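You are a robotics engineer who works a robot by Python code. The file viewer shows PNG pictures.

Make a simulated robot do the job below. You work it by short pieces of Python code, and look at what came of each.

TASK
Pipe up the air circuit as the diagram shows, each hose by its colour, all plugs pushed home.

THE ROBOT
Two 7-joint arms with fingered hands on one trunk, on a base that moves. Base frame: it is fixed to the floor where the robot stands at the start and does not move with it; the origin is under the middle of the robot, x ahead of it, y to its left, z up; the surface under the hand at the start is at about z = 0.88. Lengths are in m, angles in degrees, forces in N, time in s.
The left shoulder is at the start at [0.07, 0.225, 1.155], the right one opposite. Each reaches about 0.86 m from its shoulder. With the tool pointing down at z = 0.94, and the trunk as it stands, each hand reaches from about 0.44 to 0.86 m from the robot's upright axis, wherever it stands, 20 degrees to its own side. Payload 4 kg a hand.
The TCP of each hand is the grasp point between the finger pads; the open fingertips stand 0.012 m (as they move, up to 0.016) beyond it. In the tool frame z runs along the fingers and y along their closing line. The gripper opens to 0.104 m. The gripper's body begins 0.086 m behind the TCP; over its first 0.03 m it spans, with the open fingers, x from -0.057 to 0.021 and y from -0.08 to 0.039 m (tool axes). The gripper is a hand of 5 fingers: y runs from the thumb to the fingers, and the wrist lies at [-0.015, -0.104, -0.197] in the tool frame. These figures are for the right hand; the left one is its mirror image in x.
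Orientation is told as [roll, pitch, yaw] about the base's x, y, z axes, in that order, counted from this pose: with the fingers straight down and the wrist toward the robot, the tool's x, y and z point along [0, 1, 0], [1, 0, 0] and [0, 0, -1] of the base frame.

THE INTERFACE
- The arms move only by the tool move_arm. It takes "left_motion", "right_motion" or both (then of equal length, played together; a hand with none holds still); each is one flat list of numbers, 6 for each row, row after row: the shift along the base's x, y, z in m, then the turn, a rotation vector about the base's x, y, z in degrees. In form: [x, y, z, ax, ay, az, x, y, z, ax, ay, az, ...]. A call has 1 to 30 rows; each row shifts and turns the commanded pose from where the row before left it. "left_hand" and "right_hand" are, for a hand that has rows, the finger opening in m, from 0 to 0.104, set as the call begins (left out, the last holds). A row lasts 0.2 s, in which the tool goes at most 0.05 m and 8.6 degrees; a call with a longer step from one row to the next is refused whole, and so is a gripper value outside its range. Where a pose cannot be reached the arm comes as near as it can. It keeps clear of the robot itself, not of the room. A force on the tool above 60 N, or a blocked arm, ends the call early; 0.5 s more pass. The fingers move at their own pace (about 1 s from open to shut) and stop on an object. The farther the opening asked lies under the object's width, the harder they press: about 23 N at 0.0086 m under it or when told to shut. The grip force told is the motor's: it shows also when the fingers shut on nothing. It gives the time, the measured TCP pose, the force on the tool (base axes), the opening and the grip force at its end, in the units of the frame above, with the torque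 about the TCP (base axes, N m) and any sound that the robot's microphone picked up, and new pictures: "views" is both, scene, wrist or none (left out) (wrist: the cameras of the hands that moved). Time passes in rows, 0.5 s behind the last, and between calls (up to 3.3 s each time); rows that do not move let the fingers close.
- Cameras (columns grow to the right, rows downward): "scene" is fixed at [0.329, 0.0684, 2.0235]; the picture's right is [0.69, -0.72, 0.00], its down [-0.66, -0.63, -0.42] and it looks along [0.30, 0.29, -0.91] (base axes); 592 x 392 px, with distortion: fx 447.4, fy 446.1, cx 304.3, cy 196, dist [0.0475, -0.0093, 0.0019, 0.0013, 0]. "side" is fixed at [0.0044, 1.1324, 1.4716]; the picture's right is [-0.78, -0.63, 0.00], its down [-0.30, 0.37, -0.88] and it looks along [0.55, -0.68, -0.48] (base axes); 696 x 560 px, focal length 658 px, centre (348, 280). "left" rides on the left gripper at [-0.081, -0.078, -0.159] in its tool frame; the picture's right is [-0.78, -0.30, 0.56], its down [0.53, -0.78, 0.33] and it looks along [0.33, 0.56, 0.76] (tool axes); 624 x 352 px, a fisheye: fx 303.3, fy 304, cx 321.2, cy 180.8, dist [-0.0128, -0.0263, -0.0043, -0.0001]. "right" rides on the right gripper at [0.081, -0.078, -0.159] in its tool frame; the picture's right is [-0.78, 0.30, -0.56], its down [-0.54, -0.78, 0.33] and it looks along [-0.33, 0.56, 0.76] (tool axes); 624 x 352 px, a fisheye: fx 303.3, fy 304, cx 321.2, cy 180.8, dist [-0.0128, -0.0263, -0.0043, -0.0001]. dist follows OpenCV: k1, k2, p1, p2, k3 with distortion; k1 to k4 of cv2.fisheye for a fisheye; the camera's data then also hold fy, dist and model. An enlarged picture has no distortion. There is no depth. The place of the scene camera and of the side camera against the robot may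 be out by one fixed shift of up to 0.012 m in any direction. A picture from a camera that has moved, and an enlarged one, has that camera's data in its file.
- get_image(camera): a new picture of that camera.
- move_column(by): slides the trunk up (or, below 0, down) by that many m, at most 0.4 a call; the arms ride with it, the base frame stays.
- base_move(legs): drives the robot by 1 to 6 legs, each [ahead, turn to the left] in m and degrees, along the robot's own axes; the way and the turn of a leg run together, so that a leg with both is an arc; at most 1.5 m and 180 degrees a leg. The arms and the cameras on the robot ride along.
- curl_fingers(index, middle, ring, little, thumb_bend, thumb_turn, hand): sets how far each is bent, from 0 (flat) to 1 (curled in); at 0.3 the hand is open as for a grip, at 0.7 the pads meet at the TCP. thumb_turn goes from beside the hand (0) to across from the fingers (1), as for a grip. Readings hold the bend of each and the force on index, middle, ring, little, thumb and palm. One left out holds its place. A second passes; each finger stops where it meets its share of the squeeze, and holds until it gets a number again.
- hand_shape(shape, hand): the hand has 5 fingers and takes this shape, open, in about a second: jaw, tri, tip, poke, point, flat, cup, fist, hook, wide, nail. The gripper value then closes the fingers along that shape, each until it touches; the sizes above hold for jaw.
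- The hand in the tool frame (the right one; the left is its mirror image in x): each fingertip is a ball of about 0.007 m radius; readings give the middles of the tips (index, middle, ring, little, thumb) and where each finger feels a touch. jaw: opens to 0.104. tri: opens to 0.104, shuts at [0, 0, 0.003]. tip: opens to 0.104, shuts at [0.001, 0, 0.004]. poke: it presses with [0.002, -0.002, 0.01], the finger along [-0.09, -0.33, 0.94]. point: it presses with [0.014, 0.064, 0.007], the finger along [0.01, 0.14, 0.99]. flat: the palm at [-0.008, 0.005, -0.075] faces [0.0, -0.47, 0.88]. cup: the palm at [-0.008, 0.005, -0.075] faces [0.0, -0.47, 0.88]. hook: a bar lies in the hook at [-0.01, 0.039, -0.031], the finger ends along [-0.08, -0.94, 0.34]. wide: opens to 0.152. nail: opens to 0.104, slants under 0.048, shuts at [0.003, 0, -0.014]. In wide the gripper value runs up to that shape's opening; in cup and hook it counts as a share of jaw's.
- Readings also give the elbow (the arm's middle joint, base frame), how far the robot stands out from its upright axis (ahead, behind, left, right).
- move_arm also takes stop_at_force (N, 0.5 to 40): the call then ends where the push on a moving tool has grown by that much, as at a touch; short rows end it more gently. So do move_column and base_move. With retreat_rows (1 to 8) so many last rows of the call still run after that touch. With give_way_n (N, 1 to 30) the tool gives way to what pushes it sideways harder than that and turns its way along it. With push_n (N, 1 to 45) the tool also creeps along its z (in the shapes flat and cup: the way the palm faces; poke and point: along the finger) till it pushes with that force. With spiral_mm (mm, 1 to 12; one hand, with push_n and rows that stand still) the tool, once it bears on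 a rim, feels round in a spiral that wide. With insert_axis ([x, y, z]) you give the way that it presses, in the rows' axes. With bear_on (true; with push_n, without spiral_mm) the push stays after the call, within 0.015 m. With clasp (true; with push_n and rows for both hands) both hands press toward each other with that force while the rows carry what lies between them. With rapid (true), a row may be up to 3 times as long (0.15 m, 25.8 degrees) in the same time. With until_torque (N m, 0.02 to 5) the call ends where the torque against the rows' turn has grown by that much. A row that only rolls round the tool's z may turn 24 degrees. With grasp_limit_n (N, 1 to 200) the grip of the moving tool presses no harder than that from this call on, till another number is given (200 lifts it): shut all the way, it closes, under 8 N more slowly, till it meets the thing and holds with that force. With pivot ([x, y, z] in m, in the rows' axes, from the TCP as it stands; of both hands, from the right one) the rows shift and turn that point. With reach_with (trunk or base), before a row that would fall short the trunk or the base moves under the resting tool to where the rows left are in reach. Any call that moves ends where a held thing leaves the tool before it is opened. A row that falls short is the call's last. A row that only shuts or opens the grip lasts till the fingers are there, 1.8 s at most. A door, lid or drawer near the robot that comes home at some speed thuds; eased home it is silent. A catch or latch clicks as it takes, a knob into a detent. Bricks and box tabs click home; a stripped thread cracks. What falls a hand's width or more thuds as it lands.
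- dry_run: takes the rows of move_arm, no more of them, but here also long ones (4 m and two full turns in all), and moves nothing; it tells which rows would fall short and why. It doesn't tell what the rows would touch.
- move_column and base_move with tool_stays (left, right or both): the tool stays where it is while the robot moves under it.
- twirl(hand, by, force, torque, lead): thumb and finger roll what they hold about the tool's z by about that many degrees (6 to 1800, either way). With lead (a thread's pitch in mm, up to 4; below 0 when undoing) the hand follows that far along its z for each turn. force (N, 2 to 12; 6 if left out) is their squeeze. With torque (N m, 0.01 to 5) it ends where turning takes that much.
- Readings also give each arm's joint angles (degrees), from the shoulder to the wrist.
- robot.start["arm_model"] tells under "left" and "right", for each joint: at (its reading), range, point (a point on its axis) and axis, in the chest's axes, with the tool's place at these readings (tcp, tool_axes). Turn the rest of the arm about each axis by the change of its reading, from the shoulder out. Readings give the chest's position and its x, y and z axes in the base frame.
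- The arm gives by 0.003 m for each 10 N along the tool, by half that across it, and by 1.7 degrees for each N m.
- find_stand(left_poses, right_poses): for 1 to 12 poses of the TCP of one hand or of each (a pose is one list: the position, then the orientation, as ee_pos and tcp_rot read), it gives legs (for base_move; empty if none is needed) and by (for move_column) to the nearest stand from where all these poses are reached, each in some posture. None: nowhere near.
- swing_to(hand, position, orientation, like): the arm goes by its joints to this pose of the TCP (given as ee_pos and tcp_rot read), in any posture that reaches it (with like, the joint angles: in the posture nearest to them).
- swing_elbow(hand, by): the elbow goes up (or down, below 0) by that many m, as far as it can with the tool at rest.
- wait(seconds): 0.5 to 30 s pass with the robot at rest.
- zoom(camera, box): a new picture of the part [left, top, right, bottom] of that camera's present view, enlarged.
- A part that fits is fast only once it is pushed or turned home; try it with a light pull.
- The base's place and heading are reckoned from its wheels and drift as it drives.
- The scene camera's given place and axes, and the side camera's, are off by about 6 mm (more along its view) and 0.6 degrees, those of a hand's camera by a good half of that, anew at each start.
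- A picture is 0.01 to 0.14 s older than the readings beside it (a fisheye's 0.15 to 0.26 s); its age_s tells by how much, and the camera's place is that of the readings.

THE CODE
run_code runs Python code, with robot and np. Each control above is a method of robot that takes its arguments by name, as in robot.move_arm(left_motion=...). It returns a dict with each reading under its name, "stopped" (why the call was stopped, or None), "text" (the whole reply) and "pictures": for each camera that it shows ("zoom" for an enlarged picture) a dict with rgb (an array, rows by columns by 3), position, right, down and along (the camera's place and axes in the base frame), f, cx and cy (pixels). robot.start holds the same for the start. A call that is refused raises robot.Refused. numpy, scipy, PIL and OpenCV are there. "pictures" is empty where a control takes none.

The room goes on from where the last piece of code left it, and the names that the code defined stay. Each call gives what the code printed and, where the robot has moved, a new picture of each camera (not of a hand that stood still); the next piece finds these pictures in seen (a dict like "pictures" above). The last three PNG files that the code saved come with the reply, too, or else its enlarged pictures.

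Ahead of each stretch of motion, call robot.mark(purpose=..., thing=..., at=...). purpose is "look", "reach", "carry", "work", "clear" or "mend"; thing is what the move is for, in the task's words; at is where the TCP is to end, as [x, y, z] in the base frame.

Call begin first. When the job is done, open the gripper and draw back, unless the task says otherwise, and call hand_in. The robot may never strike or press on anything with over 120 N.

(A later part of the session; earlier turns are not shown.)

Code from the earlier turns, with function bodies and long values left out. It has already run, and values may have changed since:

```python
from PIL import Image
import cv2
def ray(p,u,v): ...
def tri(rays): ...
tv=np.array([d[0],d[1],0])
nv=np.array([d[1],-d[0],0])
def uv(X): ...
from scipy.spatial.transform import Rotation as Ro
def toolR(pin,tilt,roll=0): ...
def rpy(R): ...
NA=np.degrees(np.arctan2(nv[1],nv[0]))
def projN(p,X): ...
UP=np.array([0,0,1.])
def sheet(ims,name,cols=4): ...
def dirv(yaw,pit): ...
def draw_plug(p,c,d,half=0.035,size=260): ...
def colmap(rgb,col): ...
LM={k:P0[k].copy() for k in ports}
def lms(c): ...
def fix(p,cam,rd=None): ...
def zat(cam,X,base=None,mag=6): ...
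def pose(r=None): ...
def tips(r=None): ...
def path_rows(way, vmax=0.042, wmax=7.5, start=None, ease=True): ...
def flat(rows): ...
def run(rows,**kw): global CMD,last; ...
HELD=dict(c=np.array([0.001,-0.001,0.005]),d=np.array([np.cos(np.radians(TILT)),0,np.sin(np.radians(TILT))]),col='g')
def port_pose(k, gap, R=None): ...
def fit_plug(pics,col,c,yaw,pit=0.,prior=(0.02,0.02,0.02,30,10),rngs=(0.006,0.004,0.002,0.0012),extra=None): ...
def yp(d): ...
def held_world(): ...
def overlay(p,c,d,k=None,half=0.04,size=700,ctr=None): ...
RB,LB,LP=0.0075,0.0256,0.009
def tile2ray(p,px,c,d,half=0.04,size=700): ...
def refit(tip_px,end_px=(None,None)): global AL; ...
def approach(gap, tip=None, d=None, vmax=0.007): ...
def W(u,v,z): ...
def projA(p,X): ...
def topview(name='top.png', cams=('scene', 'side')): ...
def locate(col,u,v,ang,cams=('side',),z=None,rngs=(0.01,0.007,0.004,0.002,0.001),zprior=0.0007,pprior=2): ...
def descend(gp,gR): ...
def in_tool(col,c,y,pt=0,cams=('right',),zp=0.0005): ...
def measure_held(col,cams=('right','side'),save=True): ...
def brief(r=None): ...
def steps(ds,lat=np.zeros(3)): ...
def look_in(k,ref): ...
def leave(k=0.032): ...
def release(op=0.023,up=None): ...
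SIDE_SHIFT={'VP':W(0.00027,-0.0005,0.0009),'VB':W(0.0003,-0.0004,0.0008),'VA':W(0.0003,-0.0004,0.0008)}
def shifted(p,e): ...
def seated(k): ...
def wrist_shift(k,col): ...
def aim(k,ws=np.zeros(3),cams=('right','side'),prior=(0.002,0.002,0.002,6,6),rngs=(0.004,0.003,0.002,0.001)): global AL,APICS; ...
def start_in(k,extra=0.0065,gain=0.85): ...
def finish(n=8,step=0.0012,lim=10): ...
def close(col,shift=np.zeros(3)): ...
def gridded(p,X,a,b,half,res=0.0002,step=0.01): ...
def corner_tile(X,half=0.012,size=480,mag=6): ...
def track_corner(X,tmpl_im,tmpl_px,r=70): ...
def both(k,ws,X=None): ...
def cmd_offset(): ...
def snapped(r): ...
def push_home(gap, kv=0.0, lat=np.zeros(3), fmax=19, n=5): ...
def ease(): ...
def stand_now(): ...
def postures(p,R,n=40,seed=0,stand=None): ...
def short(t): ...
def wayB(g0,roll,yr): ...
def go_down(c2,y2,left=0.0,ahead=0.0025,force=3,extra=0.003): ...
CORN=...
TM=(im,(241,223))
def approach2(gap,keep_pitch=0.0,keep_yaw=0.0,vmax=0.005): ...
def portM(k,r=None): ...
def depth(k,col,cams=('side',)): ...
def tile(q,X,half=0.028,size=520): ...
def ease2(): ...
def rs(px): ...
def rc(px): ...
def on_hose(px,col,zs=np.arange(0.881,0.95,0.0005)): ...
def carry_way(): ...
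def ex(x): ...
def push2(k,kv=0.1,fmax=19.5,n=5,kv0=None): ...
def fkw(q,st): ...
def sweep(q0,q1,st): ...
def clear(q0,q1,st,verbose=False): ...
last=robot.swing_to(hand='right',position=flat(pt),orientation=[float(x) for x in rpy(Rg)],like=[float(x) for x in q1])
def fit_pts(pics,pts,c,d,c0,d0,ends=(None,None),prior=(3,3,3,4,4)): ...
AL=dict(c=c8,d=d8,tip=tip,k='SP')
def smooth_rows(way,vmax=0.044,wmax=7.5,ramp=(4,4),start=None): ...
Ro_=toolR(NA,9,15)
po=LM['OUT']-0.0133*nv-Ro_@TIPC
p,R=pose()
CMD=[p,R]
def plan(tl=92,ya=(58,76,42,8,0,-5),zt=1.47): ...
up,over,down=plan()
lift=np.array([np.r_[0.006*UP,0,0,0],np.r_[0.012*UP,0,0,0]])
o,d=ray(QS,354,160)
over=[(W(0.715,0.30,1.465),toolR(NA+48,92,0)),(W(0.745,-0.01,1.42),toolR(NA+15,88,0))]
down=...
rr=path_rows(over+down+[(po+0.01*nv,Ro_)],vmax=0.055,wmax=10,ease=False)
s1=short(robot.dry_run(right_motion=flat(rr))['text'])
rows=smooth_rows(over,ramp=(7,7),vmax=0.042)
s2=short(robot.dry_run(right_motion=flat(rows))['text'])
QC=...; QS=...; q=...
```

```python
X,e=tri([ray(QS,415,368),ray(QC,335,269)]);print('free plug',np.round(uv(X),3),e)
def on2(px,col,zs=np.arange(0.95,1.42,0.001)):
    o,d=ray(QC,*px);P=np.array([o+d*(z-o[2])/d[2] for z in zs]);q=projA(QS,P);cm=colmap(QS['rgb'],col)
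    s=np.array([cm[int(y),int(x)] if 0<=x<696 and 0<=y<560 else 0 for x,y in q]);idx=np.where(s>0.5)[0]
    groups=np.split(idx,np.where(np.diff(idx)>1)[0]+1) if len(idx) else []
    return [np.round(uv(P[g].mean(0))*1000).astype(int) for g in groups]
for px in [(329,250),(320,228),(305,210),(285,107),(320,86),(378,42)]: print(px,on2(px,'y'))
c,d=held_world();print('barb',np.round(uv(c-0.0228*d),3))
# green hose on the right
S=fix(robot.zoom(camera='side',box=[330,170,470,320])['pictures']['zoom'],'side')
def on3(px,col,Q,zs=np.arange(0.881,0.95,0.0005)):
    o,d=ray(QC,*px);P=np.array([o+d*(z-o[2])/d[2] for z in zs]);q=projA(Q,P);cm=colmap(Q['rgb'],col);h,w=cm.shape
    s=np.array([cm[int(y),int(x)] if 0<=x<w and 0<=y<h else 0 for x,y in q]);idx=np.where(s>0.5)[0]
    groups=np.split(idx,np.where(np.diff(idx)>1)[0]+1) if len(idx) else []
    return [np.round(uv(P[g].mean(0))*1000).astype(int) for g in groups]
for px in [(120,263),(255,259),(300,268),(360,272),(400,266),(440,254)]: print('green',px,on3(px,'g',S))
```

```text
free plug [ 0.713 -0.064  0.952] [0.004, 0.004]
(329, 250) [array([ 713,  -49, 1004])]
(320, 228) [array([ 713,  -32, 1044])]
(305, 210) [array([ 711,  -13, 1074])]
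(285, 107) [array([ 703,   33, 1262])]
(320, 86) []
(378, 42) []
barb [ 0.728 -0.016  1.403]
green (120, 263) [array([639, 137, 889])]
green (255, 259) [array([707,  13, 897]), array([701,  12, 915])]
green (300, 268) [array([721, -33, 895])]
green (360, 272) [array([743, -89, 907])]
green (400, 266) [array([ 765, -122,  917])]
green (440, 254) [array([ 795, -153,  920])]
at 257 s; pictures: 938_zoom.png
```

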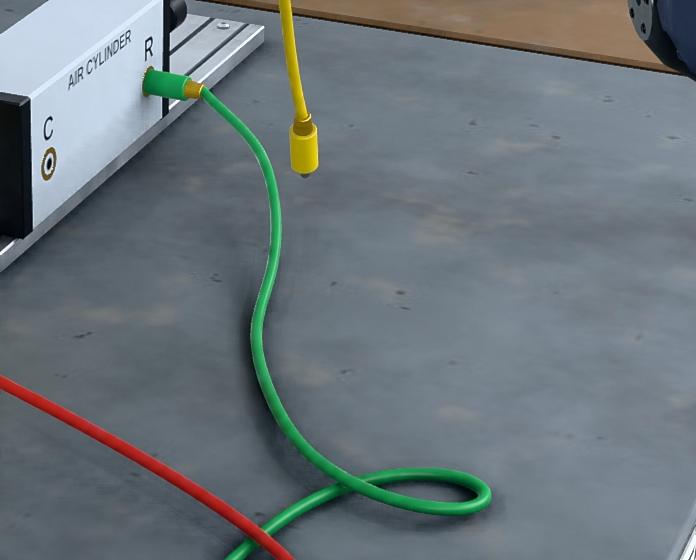

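```python
def find_free(X0):
    rs_=[];ims=[]
    for cam in ('side','scene'):
        q=zat(cam,X0,mag=3);cm=(colmap(q['rgb'],'y')>0.5).astype(np.uint8);dt=cv2.distanceTransform(cm,cv2.DIST_L2,5);m=projN(q,X0)
        yy,xx=np.mgrid[:cm.shape[0],:cm.shape[1]];dt[np.hypot(xx-m[0],yy-m[1])>95]=0;dt=cv2.GaussianBlur(dt,(0,0),2)
        y,x=np.unravel_index(dt.argmax(),dt.shape);rs_.append(ray(q,x,y))
    X,e=tri(rs_);return X,e
for i in range(4):
    X,e=find_free(W(0.72,-0.06,0.955));print(np.round(uv(X),3),e)
land=[(W(0.805,0.03,1.41),toolR(NA+12,84,0)),(W(0.828,0.045,1.365),toolR(NA+10,78,0))]
lay=[(W(0.76,0.035,1.29),toolR(NA+8,64,3)),(W(0.675,0.03,1.16),toolR(NA+3,44,8))]
fin=[(W(0.70,0.075,1.04),toolR(NA,26,13)),(W(0.775,0.112,0.945),toolR(NA,12,15)),(po-0.021*nv,Ro_)]
rr=path_rows(land+lay+fin+[(po+0.01*nv,Ro_)],vmax=0.045,wmax=8,ease=False);print(len(rr),short(robot.dry_run(right_motion=flat(rr))['text']))
```

```text
[ 0.722 -0.073  0.944] [0.0012, 0.0012]
[ 0.722 -0.073  0.944] [0.0012, 0.0012]
[ 0.722 -0.073  0.944] [0.0012, 0.0012]
[ 0.722 -0.073  0.944] [0.0012, 0.0012]
17 OK
at 257 s; pictures: scene, side, 950_zoom.png, 952_zoom.png, 954_zoom.png
```

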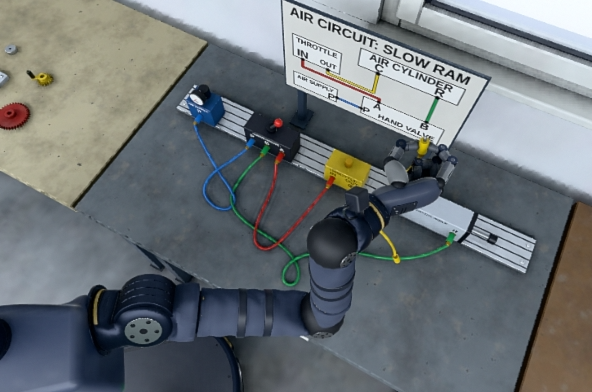

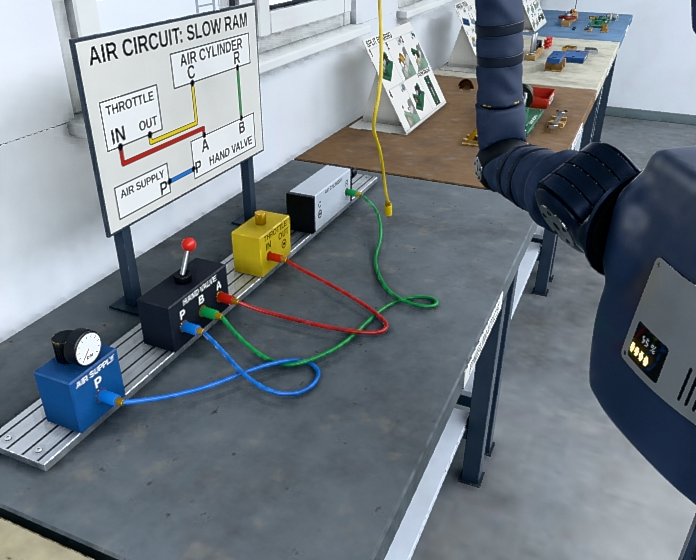

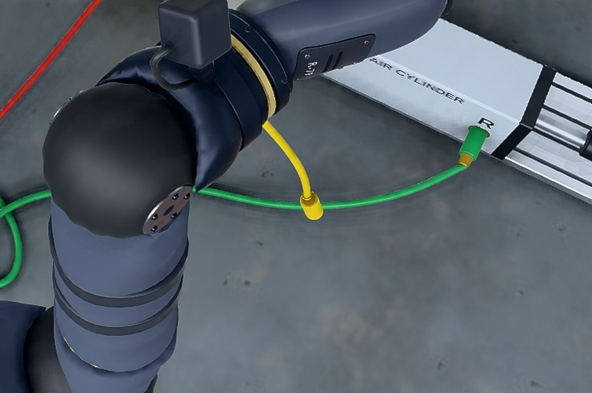

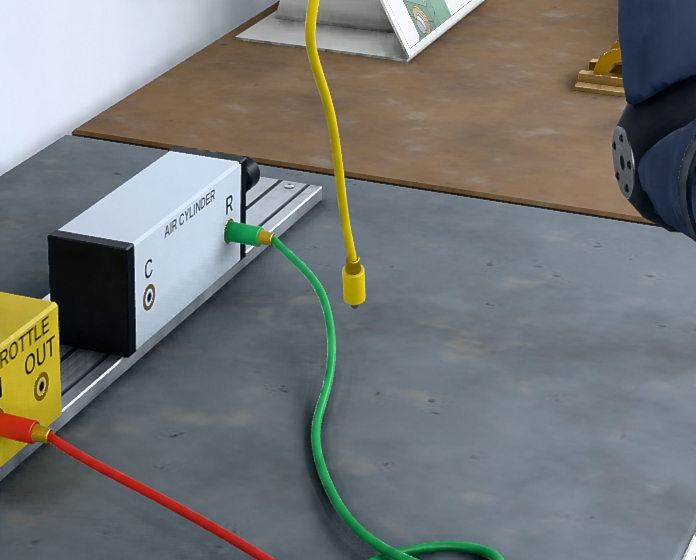

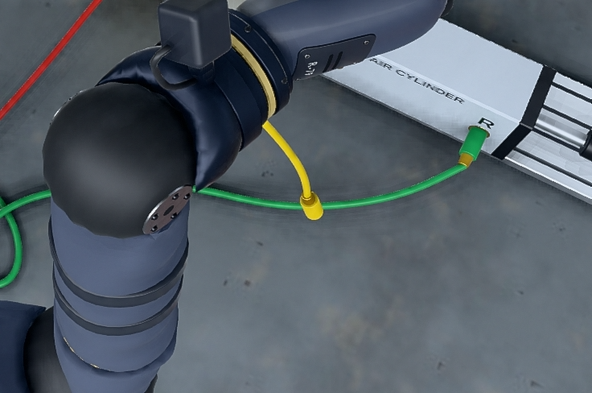

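```python
land=[(W(0.805,0.028,1.416),toolR(NA+12,85,0)),(W(0.836,0.046,1.372),toolR(NA+10,80,0))]
r1_=smooth_rows(land,vmax=0.022,ramp=(3,3));r2_=smooth_rows(lay,vmax=0.034,ramp=(2,4),start=land[-1])
rows=np.r_[r1_,r2_];s=short(robot.dry_run(right_motion=flat(rows))['text']);print(len(r1_),len(r2_),s)
if s=='OK':
    run(rows);brief();print(last['right_joint angles'])
    q=zat('side',W(0.72,0.0,0.98),mag=2.5);Image.fromarray(q['rgb']).save('sd.png');QS=q
    q=zat('scene',W(0.72,0.0,0.92),mag=2.5);Image.fromarray(q['rgb']).save('sc.png');QC=q
```

```text
8 11 OK
t 261.4 uv [ 674.2   29.5 1160.1] F uvz [-0.1 -0.7 -0.5] gap 0.0092 grip 23.5 ff [19.3, 0.0, 0.0, 0.0, 19.4, 0.1]
   tips [  4.9  10.9 -13.8] [  3.7 -11.7 -14.5] touch [[0.0041, 0.0066, -0.0137], None, None, None, [0.0042, -0.0089, -0.0149]] | stopped: None
[110.0, 136.8, -65.5, 130.6, -124.4, 105.1, -62.6]
at 262 s; pictures: scene, right, side, sd.png, sc.png
```

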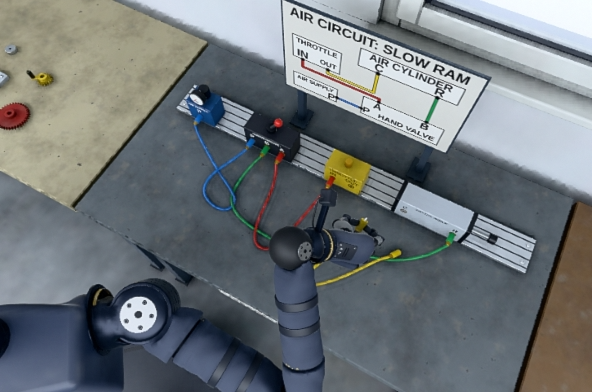

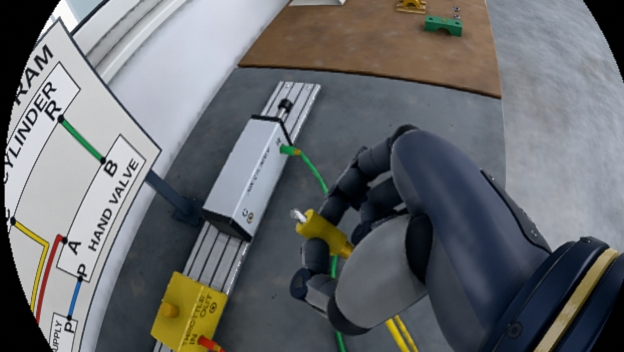

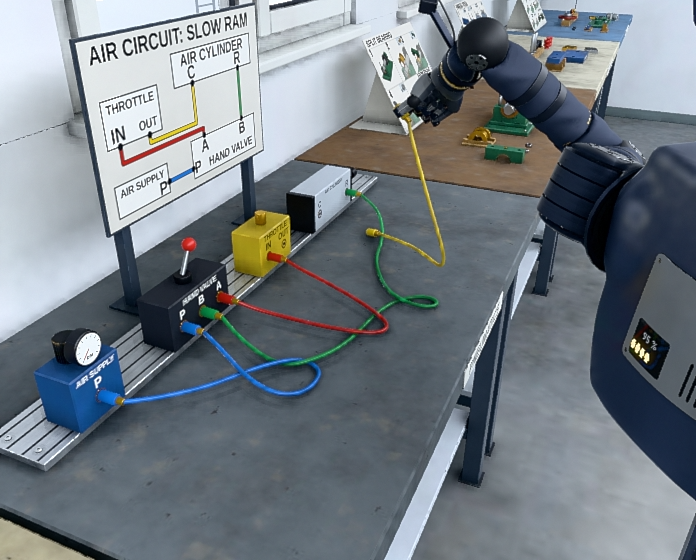

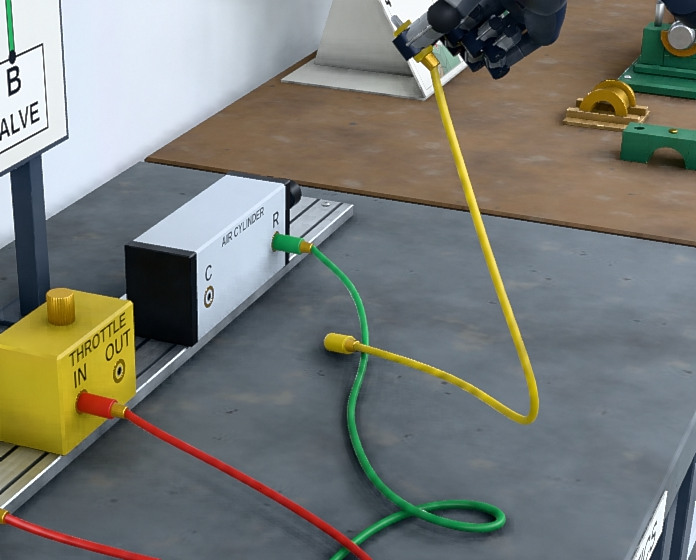

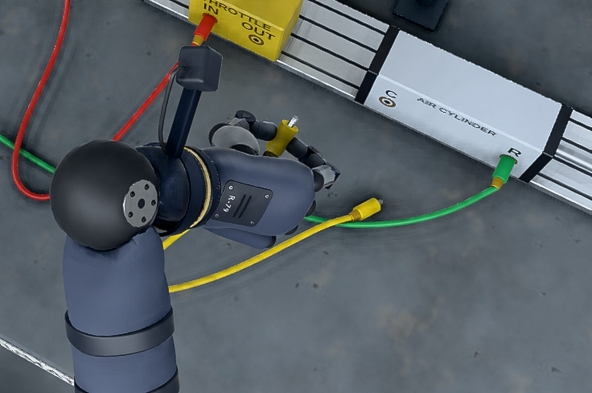

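```python
p,R=pose();c,d=held_world();q=zat('right',c,mag=4)
c7,y7,p7,e,n=fit_plug([q],'y',c,*yp(d),prior=(0.002,0.002,0.002,6,6),rngs=(0.003,0.002,0.001))
print(np.round(R.T@(c7-p)*1000,1),np.round(R.T@dirv(y7,p7),3),e,n,HELD)
sheet([draw_plug(q,c7,dirv(y7,p7),size=500)],'held.png',1)
tp,tR=port_pose('OUT',0.013,toolR(NA,9,18))
fin=[(W(0.705,0.075,1.04),toolR(NA,26,14)),(W(0.78,0.113,0.942),toolR(NA,12,18)),(tp,tR)]
rows=smooth_rows(fin,vmax=0.036,ramp=(2,5));s=short(robot.dry_run(right_motion=flat(np.r_[rows,[np.r_[0.034*nv,0,0,0]]]))['text']);print(len(rows),s)
print(np.round([uv(x)*1000 for x in CMD[0]+np.cumsum(rows[:,:3],0)])[-6:])
```

```text
[  6.9  -0.8 -14.4] [0.993 0.113 0.026] 0.07175482549090373 59 {'c': array([ 0.0041,  0.    , -0.015 ]), 'd': array([ 0.9879, -0.0239,  0.1533]), 'col': 'y'}
12 OK
[[751. 104. 969.]
 [774. 111. 947.]
 [794. 116. 931.]
 [809. 118. 921.]
 [818. 119. 915.]
 [822. 120. 912.]]
at 263 s; pictures: scene, side, held.png
```

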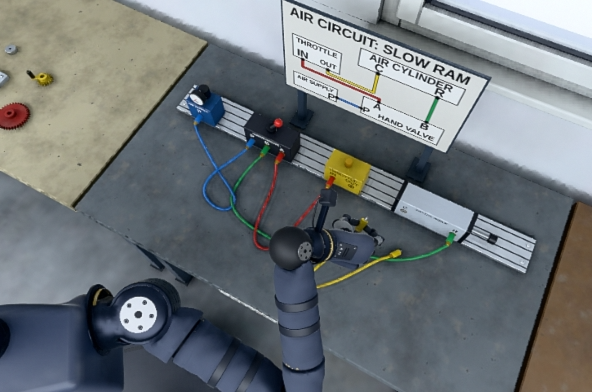

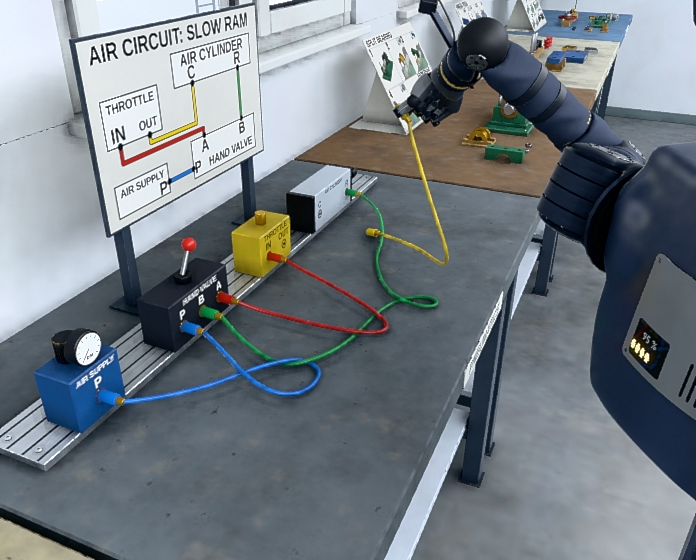

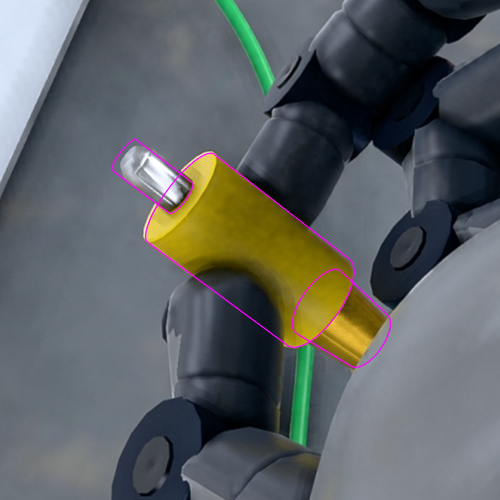

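```python
pics=[zat('right',c7,mag=4),zat('side',c7),zat('scene',c7)]
d0=R@np.array([0.985,0.03,-0.15]);
for cams in ([0,1],[0,1,2]):
    c8,y8,p8,e,n=fit_plug([pics[i] for i in cams],'y',c7,*yp(d0),prior=(0.003,0.003,0.003,12,12),rngs=(0.004,0.003,0.002,0.001))
    print(np.round(R.T@(c8-p)*1000,1),np.round(R.T@dirv(y8,p8),3),round(y8-NA,1),round(p8,1),e,n)
c9,y9,p9,e,n=fit_plug(pics[:1],'y',c7,*yp(d0),prior=(0.003,0.003,0.003,25,25),rngs=(0.003,0.002,0.001,0.001));print(np.round(R.T@(c9-p)*1000,1),np.round(R.T@dirv(y9,p9),3),e,n)
sheet([draw_plug(q,c8,dirv(y8,p8),size=460) for q in pics],'held.png',3)
```

```text
[  6.8  -0.9 -14.5] [ 0.992  0.054 -0.11 ] -11.3 48.9 0.09533226031922945 77
[  6.4  -0.3 -13.4] [ 0.993  0.119 -0.008] -14.0 42.2 0.13546801484676532 141
[  7.1  -1.2 -14.9] [ 0.995  0.09  -0.049] 0.057955389647838605 59
at 263 s; pictures: held.png
```

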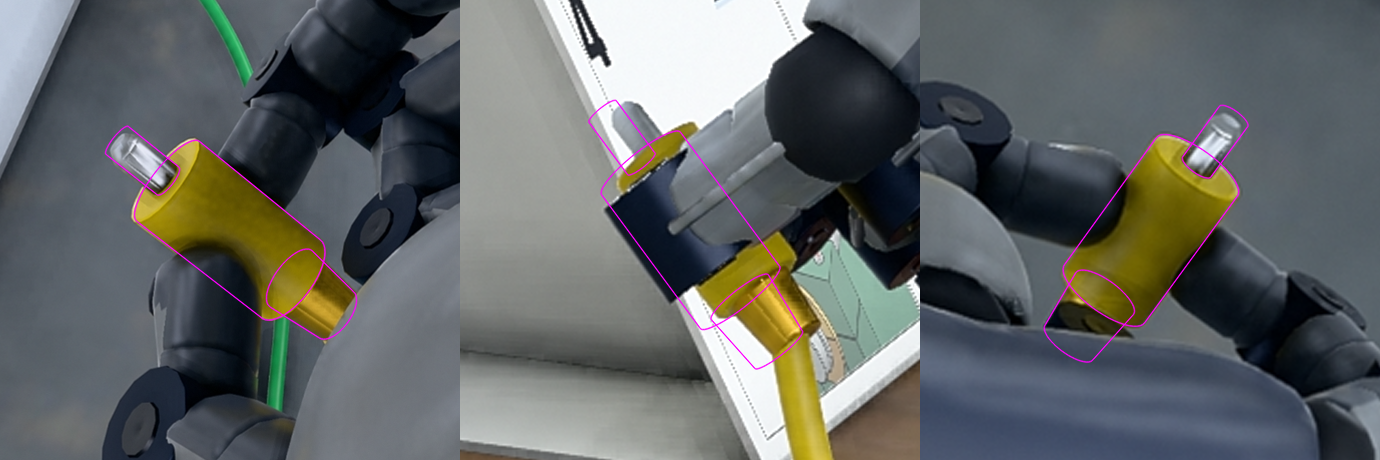

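```python
HELD['c']=np.array([0.0066,-0.0006,-0.0142]);HELD['d']=np.array([0.994,0.10,-0.03]);HELD['d']/=np.linalg.norm(HELD['d'])
def port_pose2(k,gap,R,keep_pitch=0,keep_yaw=0):
    d=R@HELD['d'];dt=dirv(NA+keep_yaw,keep_pitch);ax=np.cross(d,dt);tR=Ro.from_rotvec(ax).as_matrix()@R
    return LM[k]-gap*nv-dt*(LB/2+LP)-tR@HELD['c'],tR
tp,tR=port_pose2('OUT',0.014,toolR(NA,6,18),keep_pitch=6,keep_yaw=-1);print(rpy(tR),np.round(uv(tp)*1000,1))
fin=[(W(0.705,0.075,1.04),toolR(NA+2,25,14)),(W(0.778,0.113,0.94),toolR(NA+4,10,18)),(tp,tR)]
rows=smooth_rows(fin,vmax=0.036,ramp=(2,5));s=short(robot.dry_run(right_motion=flat(np.r_[rows,[np.r_[0.034*nv,0,0,0]]]))['text']);print(len(rows),s)
if s=='OK':
    run(rows);brief();print(last['right_joint angles'])
    ws=wrist_shift('IN','r');ws2=track_corner(CORN['OUT'],*TM)
    aim('OUT',ws2,prior=(0.003,0.003,0.003,6,6))
    q=zat('side',W(0.75,0.0,0.92),mag=3);Image.fromarray(q['rgb']).save('sd.png')
```

```text
[  6.3898  17.2549 -66.8136] [817.4 118.7 910.5]
12 OK
t 265.4 uv [816.7 119.8 911.6] F uvz [ 0.1 -0.  -0.2] gap 0.009 grip 23.3 ff [20.2, 0.0, 0.0, 0.1, 20.0, 0.1]
   tips [  4.9  10.9 -13.8] [  2.9 -12.  -15.5] touch [[0.0056, 0.007, -0.0146], None, None, None, [0.0043, -0.0073, -0.0154]] | stopped: None
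[96.7, 102.8, -104.0, 91.6, -111.6, 85.7, -62.5]
wrist shift by IN [-0.6 -0.5  0. ] yaw 0.7 fit 0.06 59
corner match 0.88 (199, 217)
wrist shift [-2.3 -0.3  0.4]
tip-port [-17.1   1.1   3. ] yaw 6.3 pitch 4.7 fit 0.08 87 vs model [-2.3 -2.6  2.4]
at 265 s; pictures: scene, right, side, corner.png, plug.png, sd.png
```

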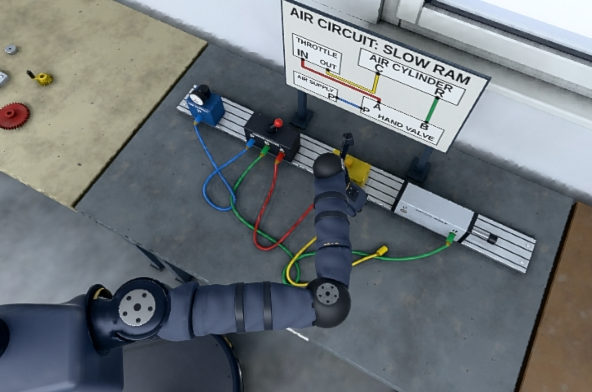

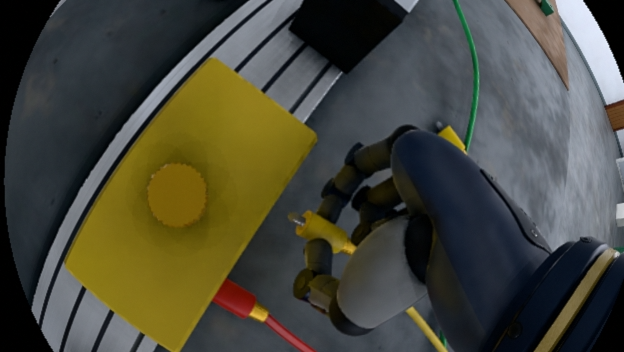

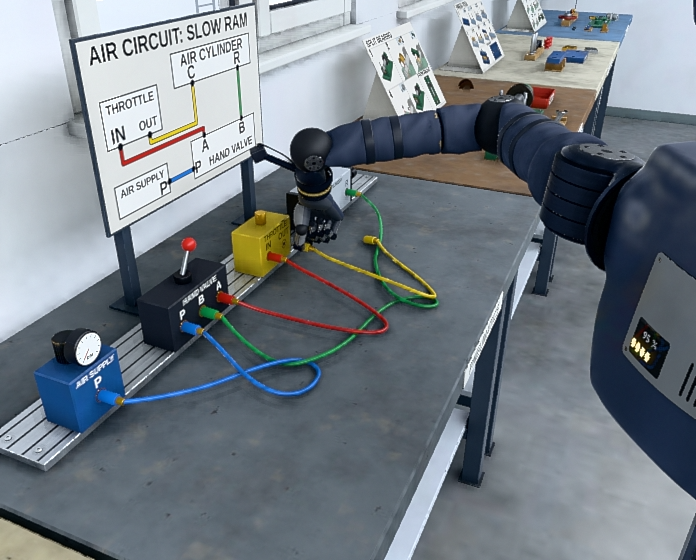

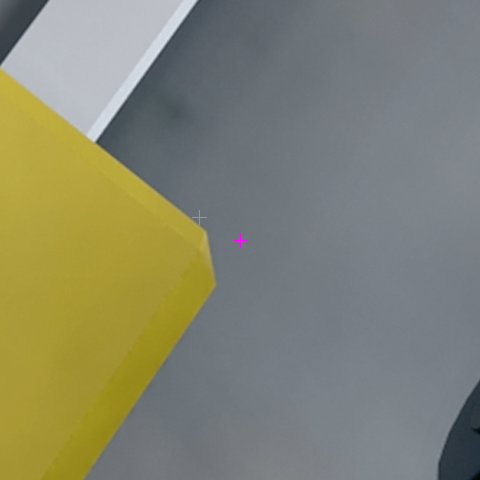

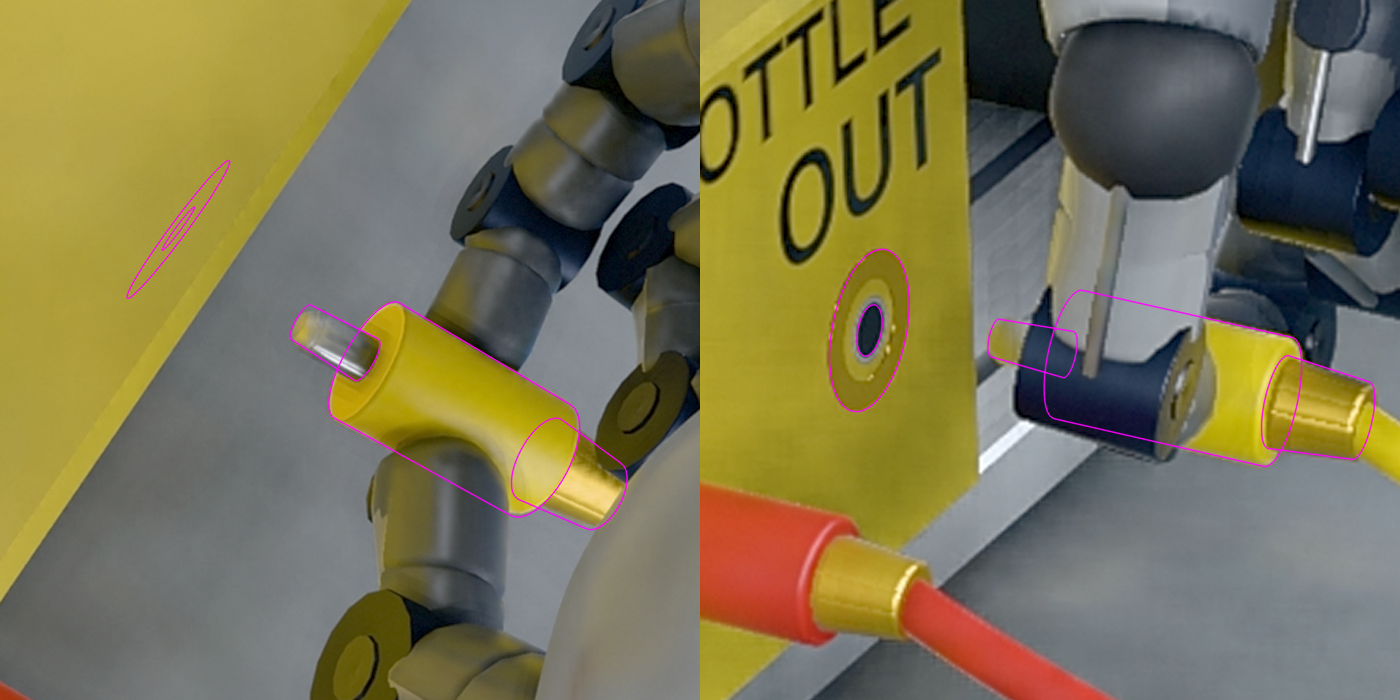

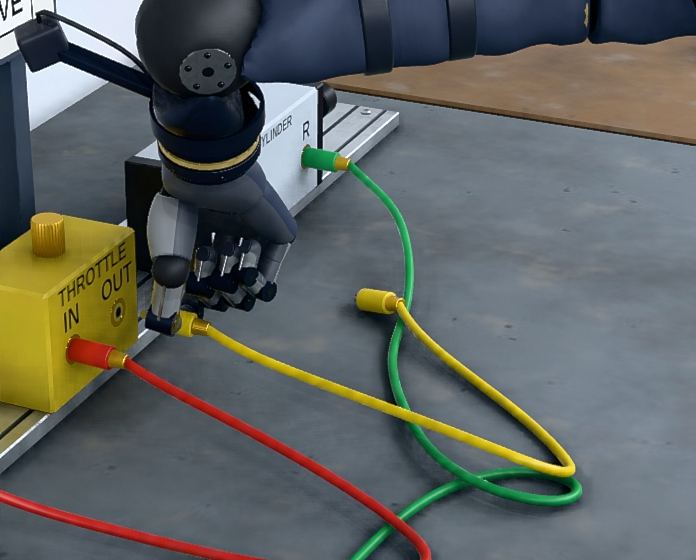

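```python
im_,sh_=corner_tile(CORN['OUT']);ec=sh_((197,249));TM3=(im_,(197,249));ei=wrist_shift('IN','r');ws=0.65*ei+0.35*ec;dws=ws-ec
HELD['c']=R.T@(AL['c']-p) if False else HELD['c']
aim('OUT',ws,prior=(0.003,0.003,0.003,8,8))
```

```text
wrist shift [-1.4 -1.5  0.9]
wrist shift by IN [-0.6 -0.5  0. ] yaw 0.8 fit 0.06 59
tip-port [-15.7   0.5   2.2] yaw 6.5 pitch 4.1 fit 0.07 82 vs model [-1.  -3.3  1.8]
at 265 s; pictures: plug.png
```

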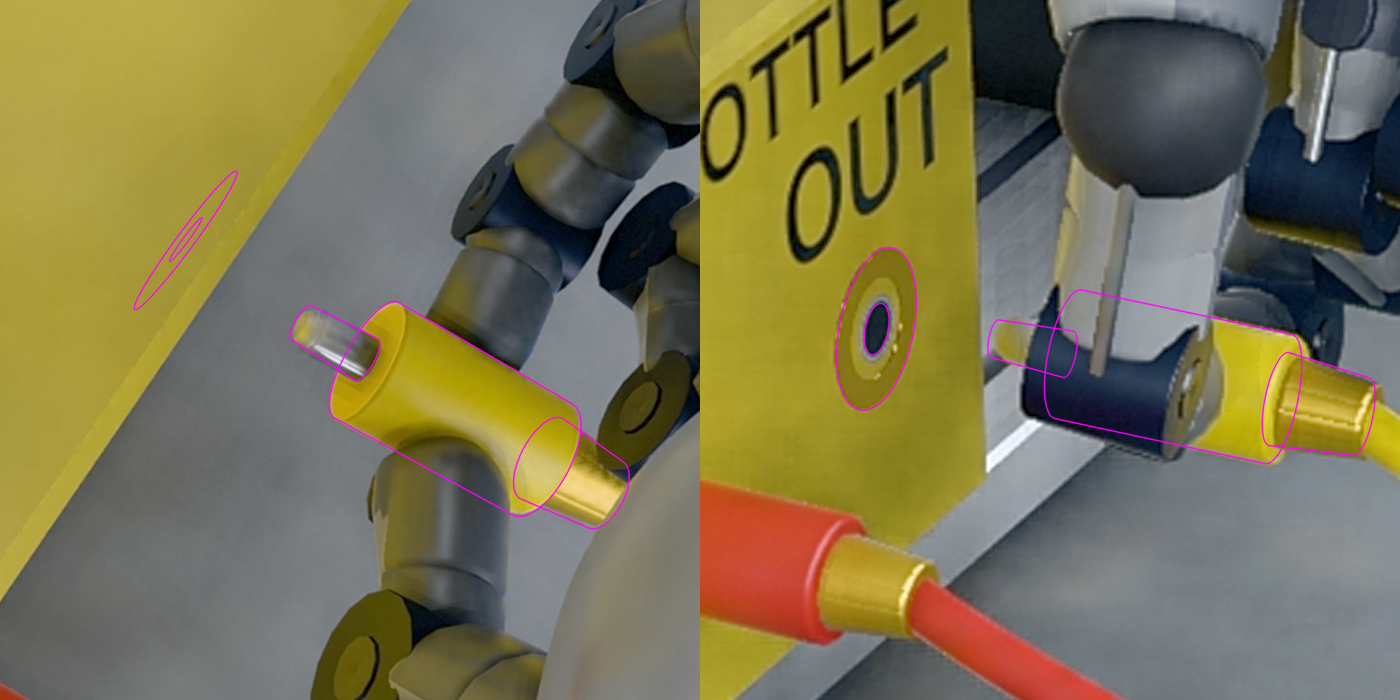

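```python
approach2(0.004,keep_pitch=2.5,keep_yaw=-0.5);brief()
ec=track_corner(CORN['OUT'],*TM3);ei=wrist_shift('IN','r');ws=0.5*(ec+dws)+0.5*(ei+(0.35*(ec-ei)))
aim('OUT',ws,prior=(0.002,0.002,0.002,3,3));print(last['right_tcp_rot'])
```

```text
t 266.5 uv [829.9 119.8 909.9] F uvz [-0.8 -0.6 -0.9] gap 0.009 grip 23.0 ff [19.6, 0.0, 0.0, 0.1, 19.4, 0.0]
   tips [  4.9  10.9 -13.8] [  2.9 -12.  -15.5] touch [[0.0057, 0.0072, -0.0146], None, None, None, [0.0046, -0.0076, -0.0166]] | stopped: None
corner match 0.73 (70, 149)
wrist shift [-9.4  0.1  2.1]
wrist shift by IN [-1.7 -0.4  0.4] yaw 0.1 fit 0.04 43
tip-port [-4.3  0.1 -0. ] yaw -1.4 pitch 3.5 fit 0.14 62 vs model [-1.5  3.1 -0.2]
[4.6, 17.8, -74.8]
at 266 s; pictures: scene, right, side, corner.png, plug.png
```

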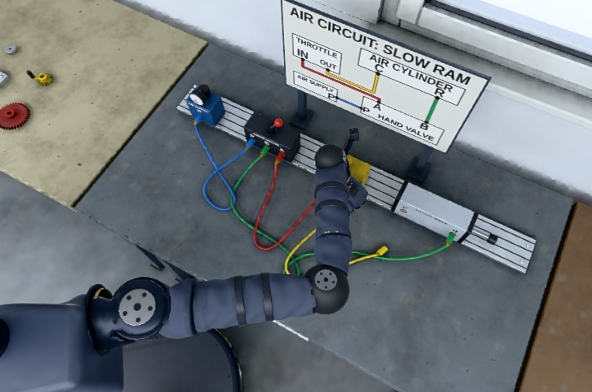

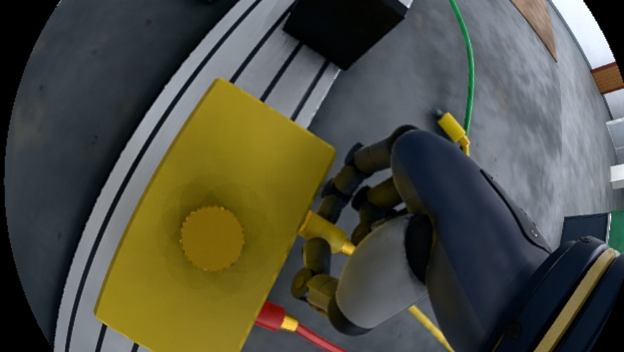

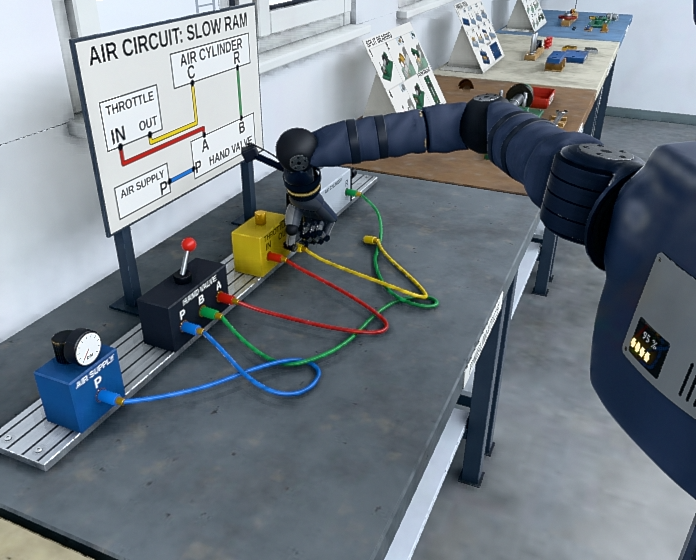

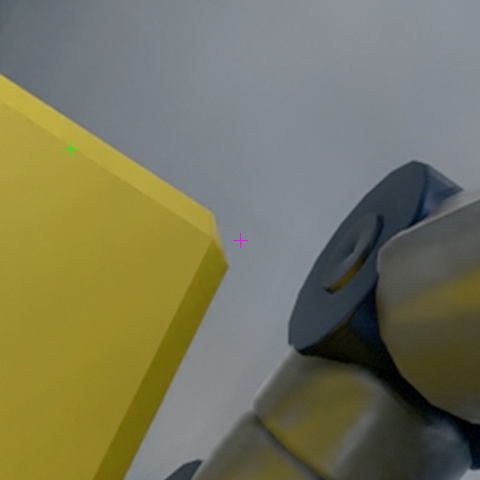

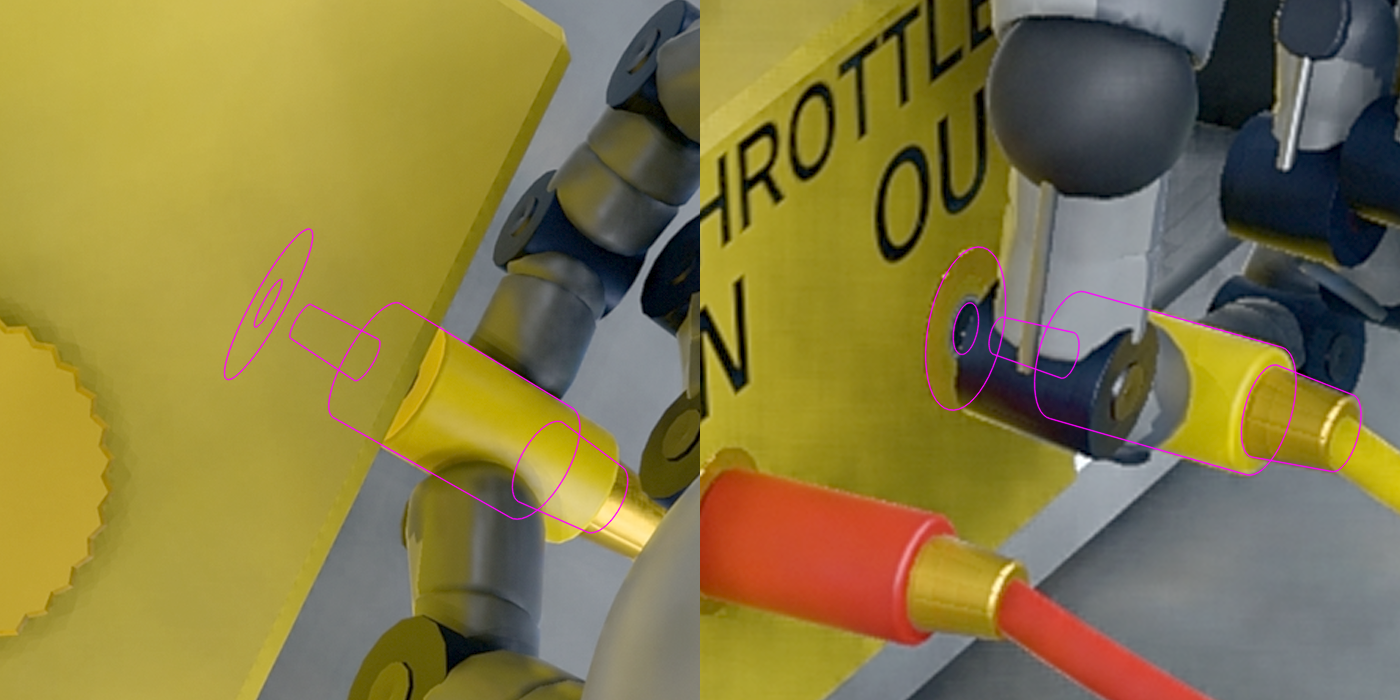

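```python
im_,sh_=corner_tile(CORN['OUT']);ec=sh_((209,238));ws=0.6*ei+0.4*ec
aim('OUT',ws,prior=(0.002,0.002,0.002,3,3))
```

```text
wrist shift [-1.3 -0.5  0.6]
tip-port [-4.9 -0.4 -0.2] yaw -1.7 pitch 3.7 fit 0.12 80 vs model [-2.1  2.8 -0.4]
at 266 s; pictures: plug.png
```

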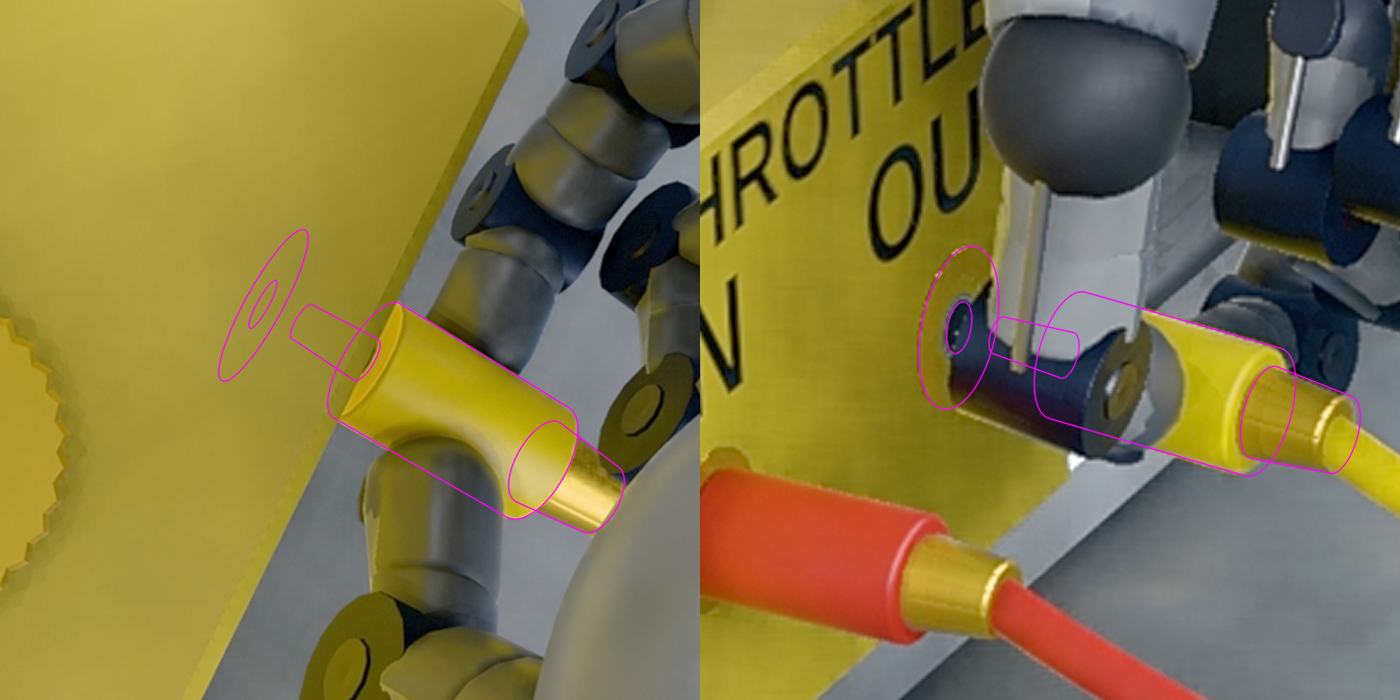

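```python
def push3(k,kv=0.2,fmax=19.5,n=5):
    off=uv(AL['tip']-LM[k]);gap=-off[0];lat=-off[1]*tv-off[2]*UP
    g=uv(AL['tip']-0.024*AL['d']-LM[k]);lat2=-g[1]*tv-g[2]*UP-lat      # what is left to bring the grip point onto the axis
    ref=uv(pose()[0]+lat+lat2)
    rows=steps([gap/2+0.0005]*2+[0.0012]*5,lat)
    for r in rows[3:6]: r[:3]+=lat2/3
    for r in rows[-2:]: r[:3]+=0.0012*kv*tv
    run(rows+[np.zeros(6)]*2,stop_at_force=12);brief();portM(k)
    for i in range(n):
        if last['stopped'] and 'left the tool' in last['stopped']: return False
        F=uv(np.array(last.get('right_mean force',last['right_force'])))
        if snapped(last): return True
        e=ref-uv(pose()[0]);du=0.0012 if -F[0]<fmax-5 else (0.0005 if -F[0]<fmax-2 else 0)
        if du==0 and abs(e[1])<0.001: return False
        l=np.clip(e[1]*0.9,-0.002,0.002)*tv+np.clip(e[2]*0.4+F[2]/8*0.001,-0.0006,0.0006)*UP
        run([np.r_[du*nv+du*kv*tv+l/3,0,0,0]]*3+[np.zeros(6)]*2,stop_at_force=10);brief();portM(k)
    return snapped(last)
robot.mark(purpose='work',thing='yellow hose plug into port OUT of the throttle',at=flat(pose()[0]+0.014*nv))
ok=push3('OUT',kv=0.2);print(ok)
q=shifted(zat('side',seated('OUT')),SIDE_SHIFT['OUT']);Image.fromarray(overlay(q,seated('OUT'),nv,'OUT')).save('cmp.png')
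```

```text
t 268.4 uv [838.1 121.2 911.1] F uvz [-7.   0.5 -1. ] gap 0.0089 grip 23.0 ff [20.8, 0.0, 0.0, 0.0, 20.6, 0.0]
   tips [  4.8  10.6 -13.7] [  2.9 -12.  -15.5] touch [[0.0034, 0.0071, -0.0143], None, None, None, [0.0036, -0.0066, -0.0163]] | stopped: None
F [-7.   0.5 -1. ] M about port (u,v,z) [ 0.002 -0.057  0.04 ]
t 269.6 uv [840.  121.2 912.1] F uvz [-11.    0.5  -0.9] gap 0.0089 grip 23.5 ff [20.8, 0.0, 0.0, 0.0, 20.7, 0.0]
   tips [  4.8  10.6 -13.7] [  3.2 -12.2 -16. ] touch [[0.0038, 0.0072, -0.0142], None, None, None, [0.0036, -0.0064, -0.0155]] | stopped: None
F [-11.    0.5  -0.9] M about port (u,v,z) [-0.005  0.013 -0.004]
t 270.8 uv [844.4 119.4 911.2] F uvz [-10.    1.4  -1.2] gap 0.0089 grip 23.1 ff [19.7, 0.1, 0.0, 0.0, 21.0, 0.0]
   tips [  4.8  10.6 -13.7] [  1.9 -11.4 -16.2] touch [[0.0036, 0.0068, -0.014], None, None, None, [0.0026, -0.0083, -0.0162]] | stopped: None
   >> heard: snap
F [-10.    1.4  -1.2] M about port (u,v,z) [-0.006 -0.01  -0.019]
True
at 271 s; pictures: scene, right, side, cmp.png
```

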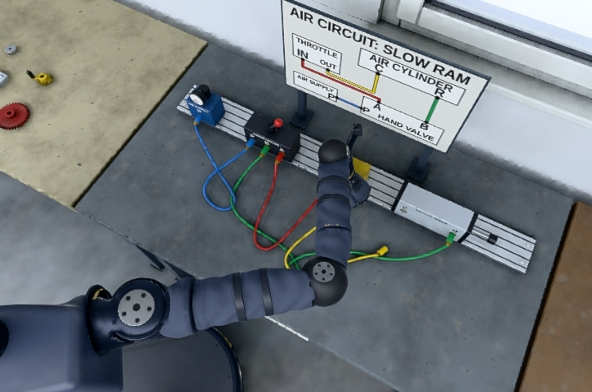

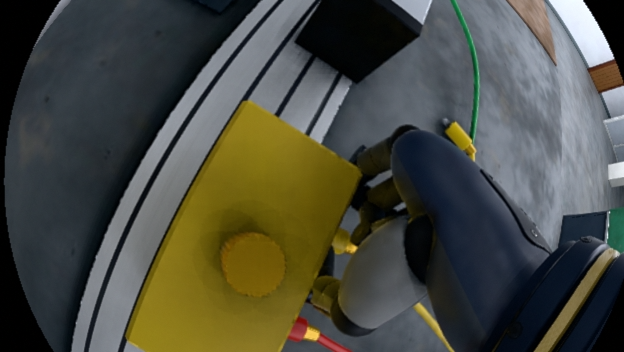

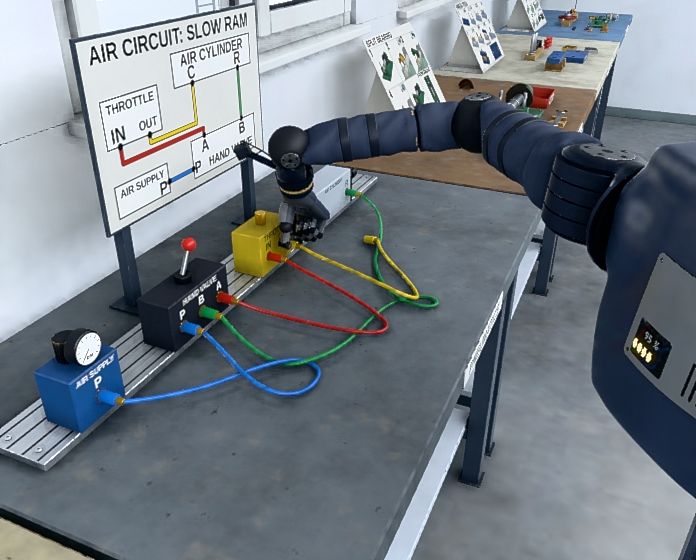

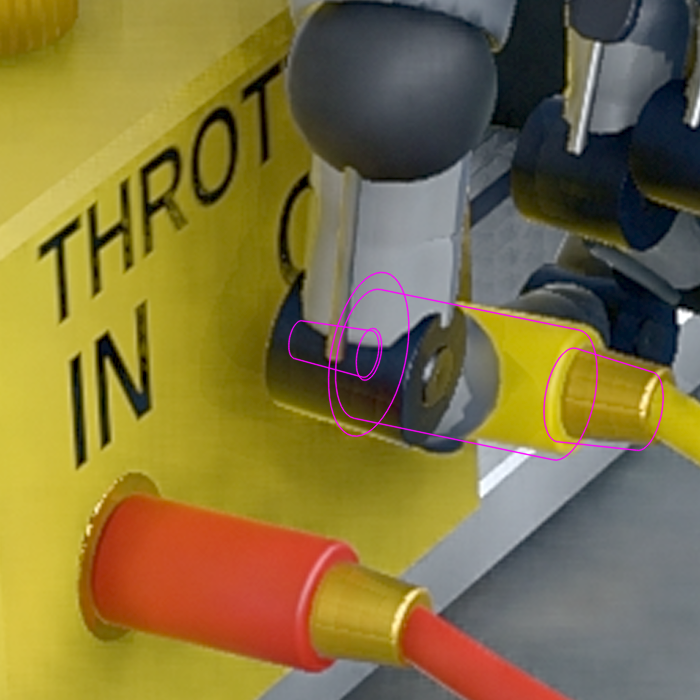

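```python
run([np.r_[0.0011*nv+0.0006*tv,0,0,0]]*2+[np.zeros(6)]*2);brief();portM('OUT')
q=shifted(zat('side',seated('OUT')),SIDE_SHIFT['OUT']);i1=overlay(q,seated('OUT'),nv,'OUT')
ease2();release(0.022)
q=shifted(zat('side',seated('OUT')),SIDE_SHIFT['OUT']);sheet([i1,overlay(q,seated('OUT'),nv,'OUT')],'cmp.png',2)
X=W(0.745,-0.02,0.895);QS=zat('side',X,mag=6);QC=zat('scene',X,mag=6)
Image.fromarray(QS['rgb']).save('sd.png');Image.fromarray(QC['rgb']).save('sc.png')
```

```text
t 271.8 uv [844.3 119.2 909.6] F uvz [-12.    0.8  -0.6] gap 0.0089 grip 22.8 ff [19.5, 0.1, 0.0, 0.1, 21.1, 0.0]
   tips [  4.8  10.6 -13.7] [  1.9 -11.4 -16.2] touch [[0.0025, 0.0068, -0.0138], None, None, None, [0.0017, -0.0083, -0.0158]] | stopped: None
F [-12.    0.8  -0.6] M about port (u,v,z) [-0.004  0.039 -0.074]
t 272.5 uv [843.5 120.4 910.4] F uvz [ 1.9 -0.2  1.4] gap 0.009 grip 23.4 ff [20.5, 0.1, 0.1, 0.1, 20.7, 0.1]
   tips [  4.8  10.6 -13.7] [  4.3 -13.2 -16. ] touch [[0.004, 0.0069, -0.0144], None, None, None, [0.0035, -0.0076, -0.0157]] | stopped: None
t 274.0 uv [826.3 109.1 939.9] F uvz [-0.8 -0.2  0.2] gap 0.023 grip 0.1 ff [0.1, 0.1, 0.0, 0.0, 0.0, 0.1]
   tips [  3.3  17.8 -14.1] [  2.  -18.8 -15.1] touch None | stopped: None
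at 274 s; pictures: scene, right, side, cmp.png, sd.png, sc.png
```

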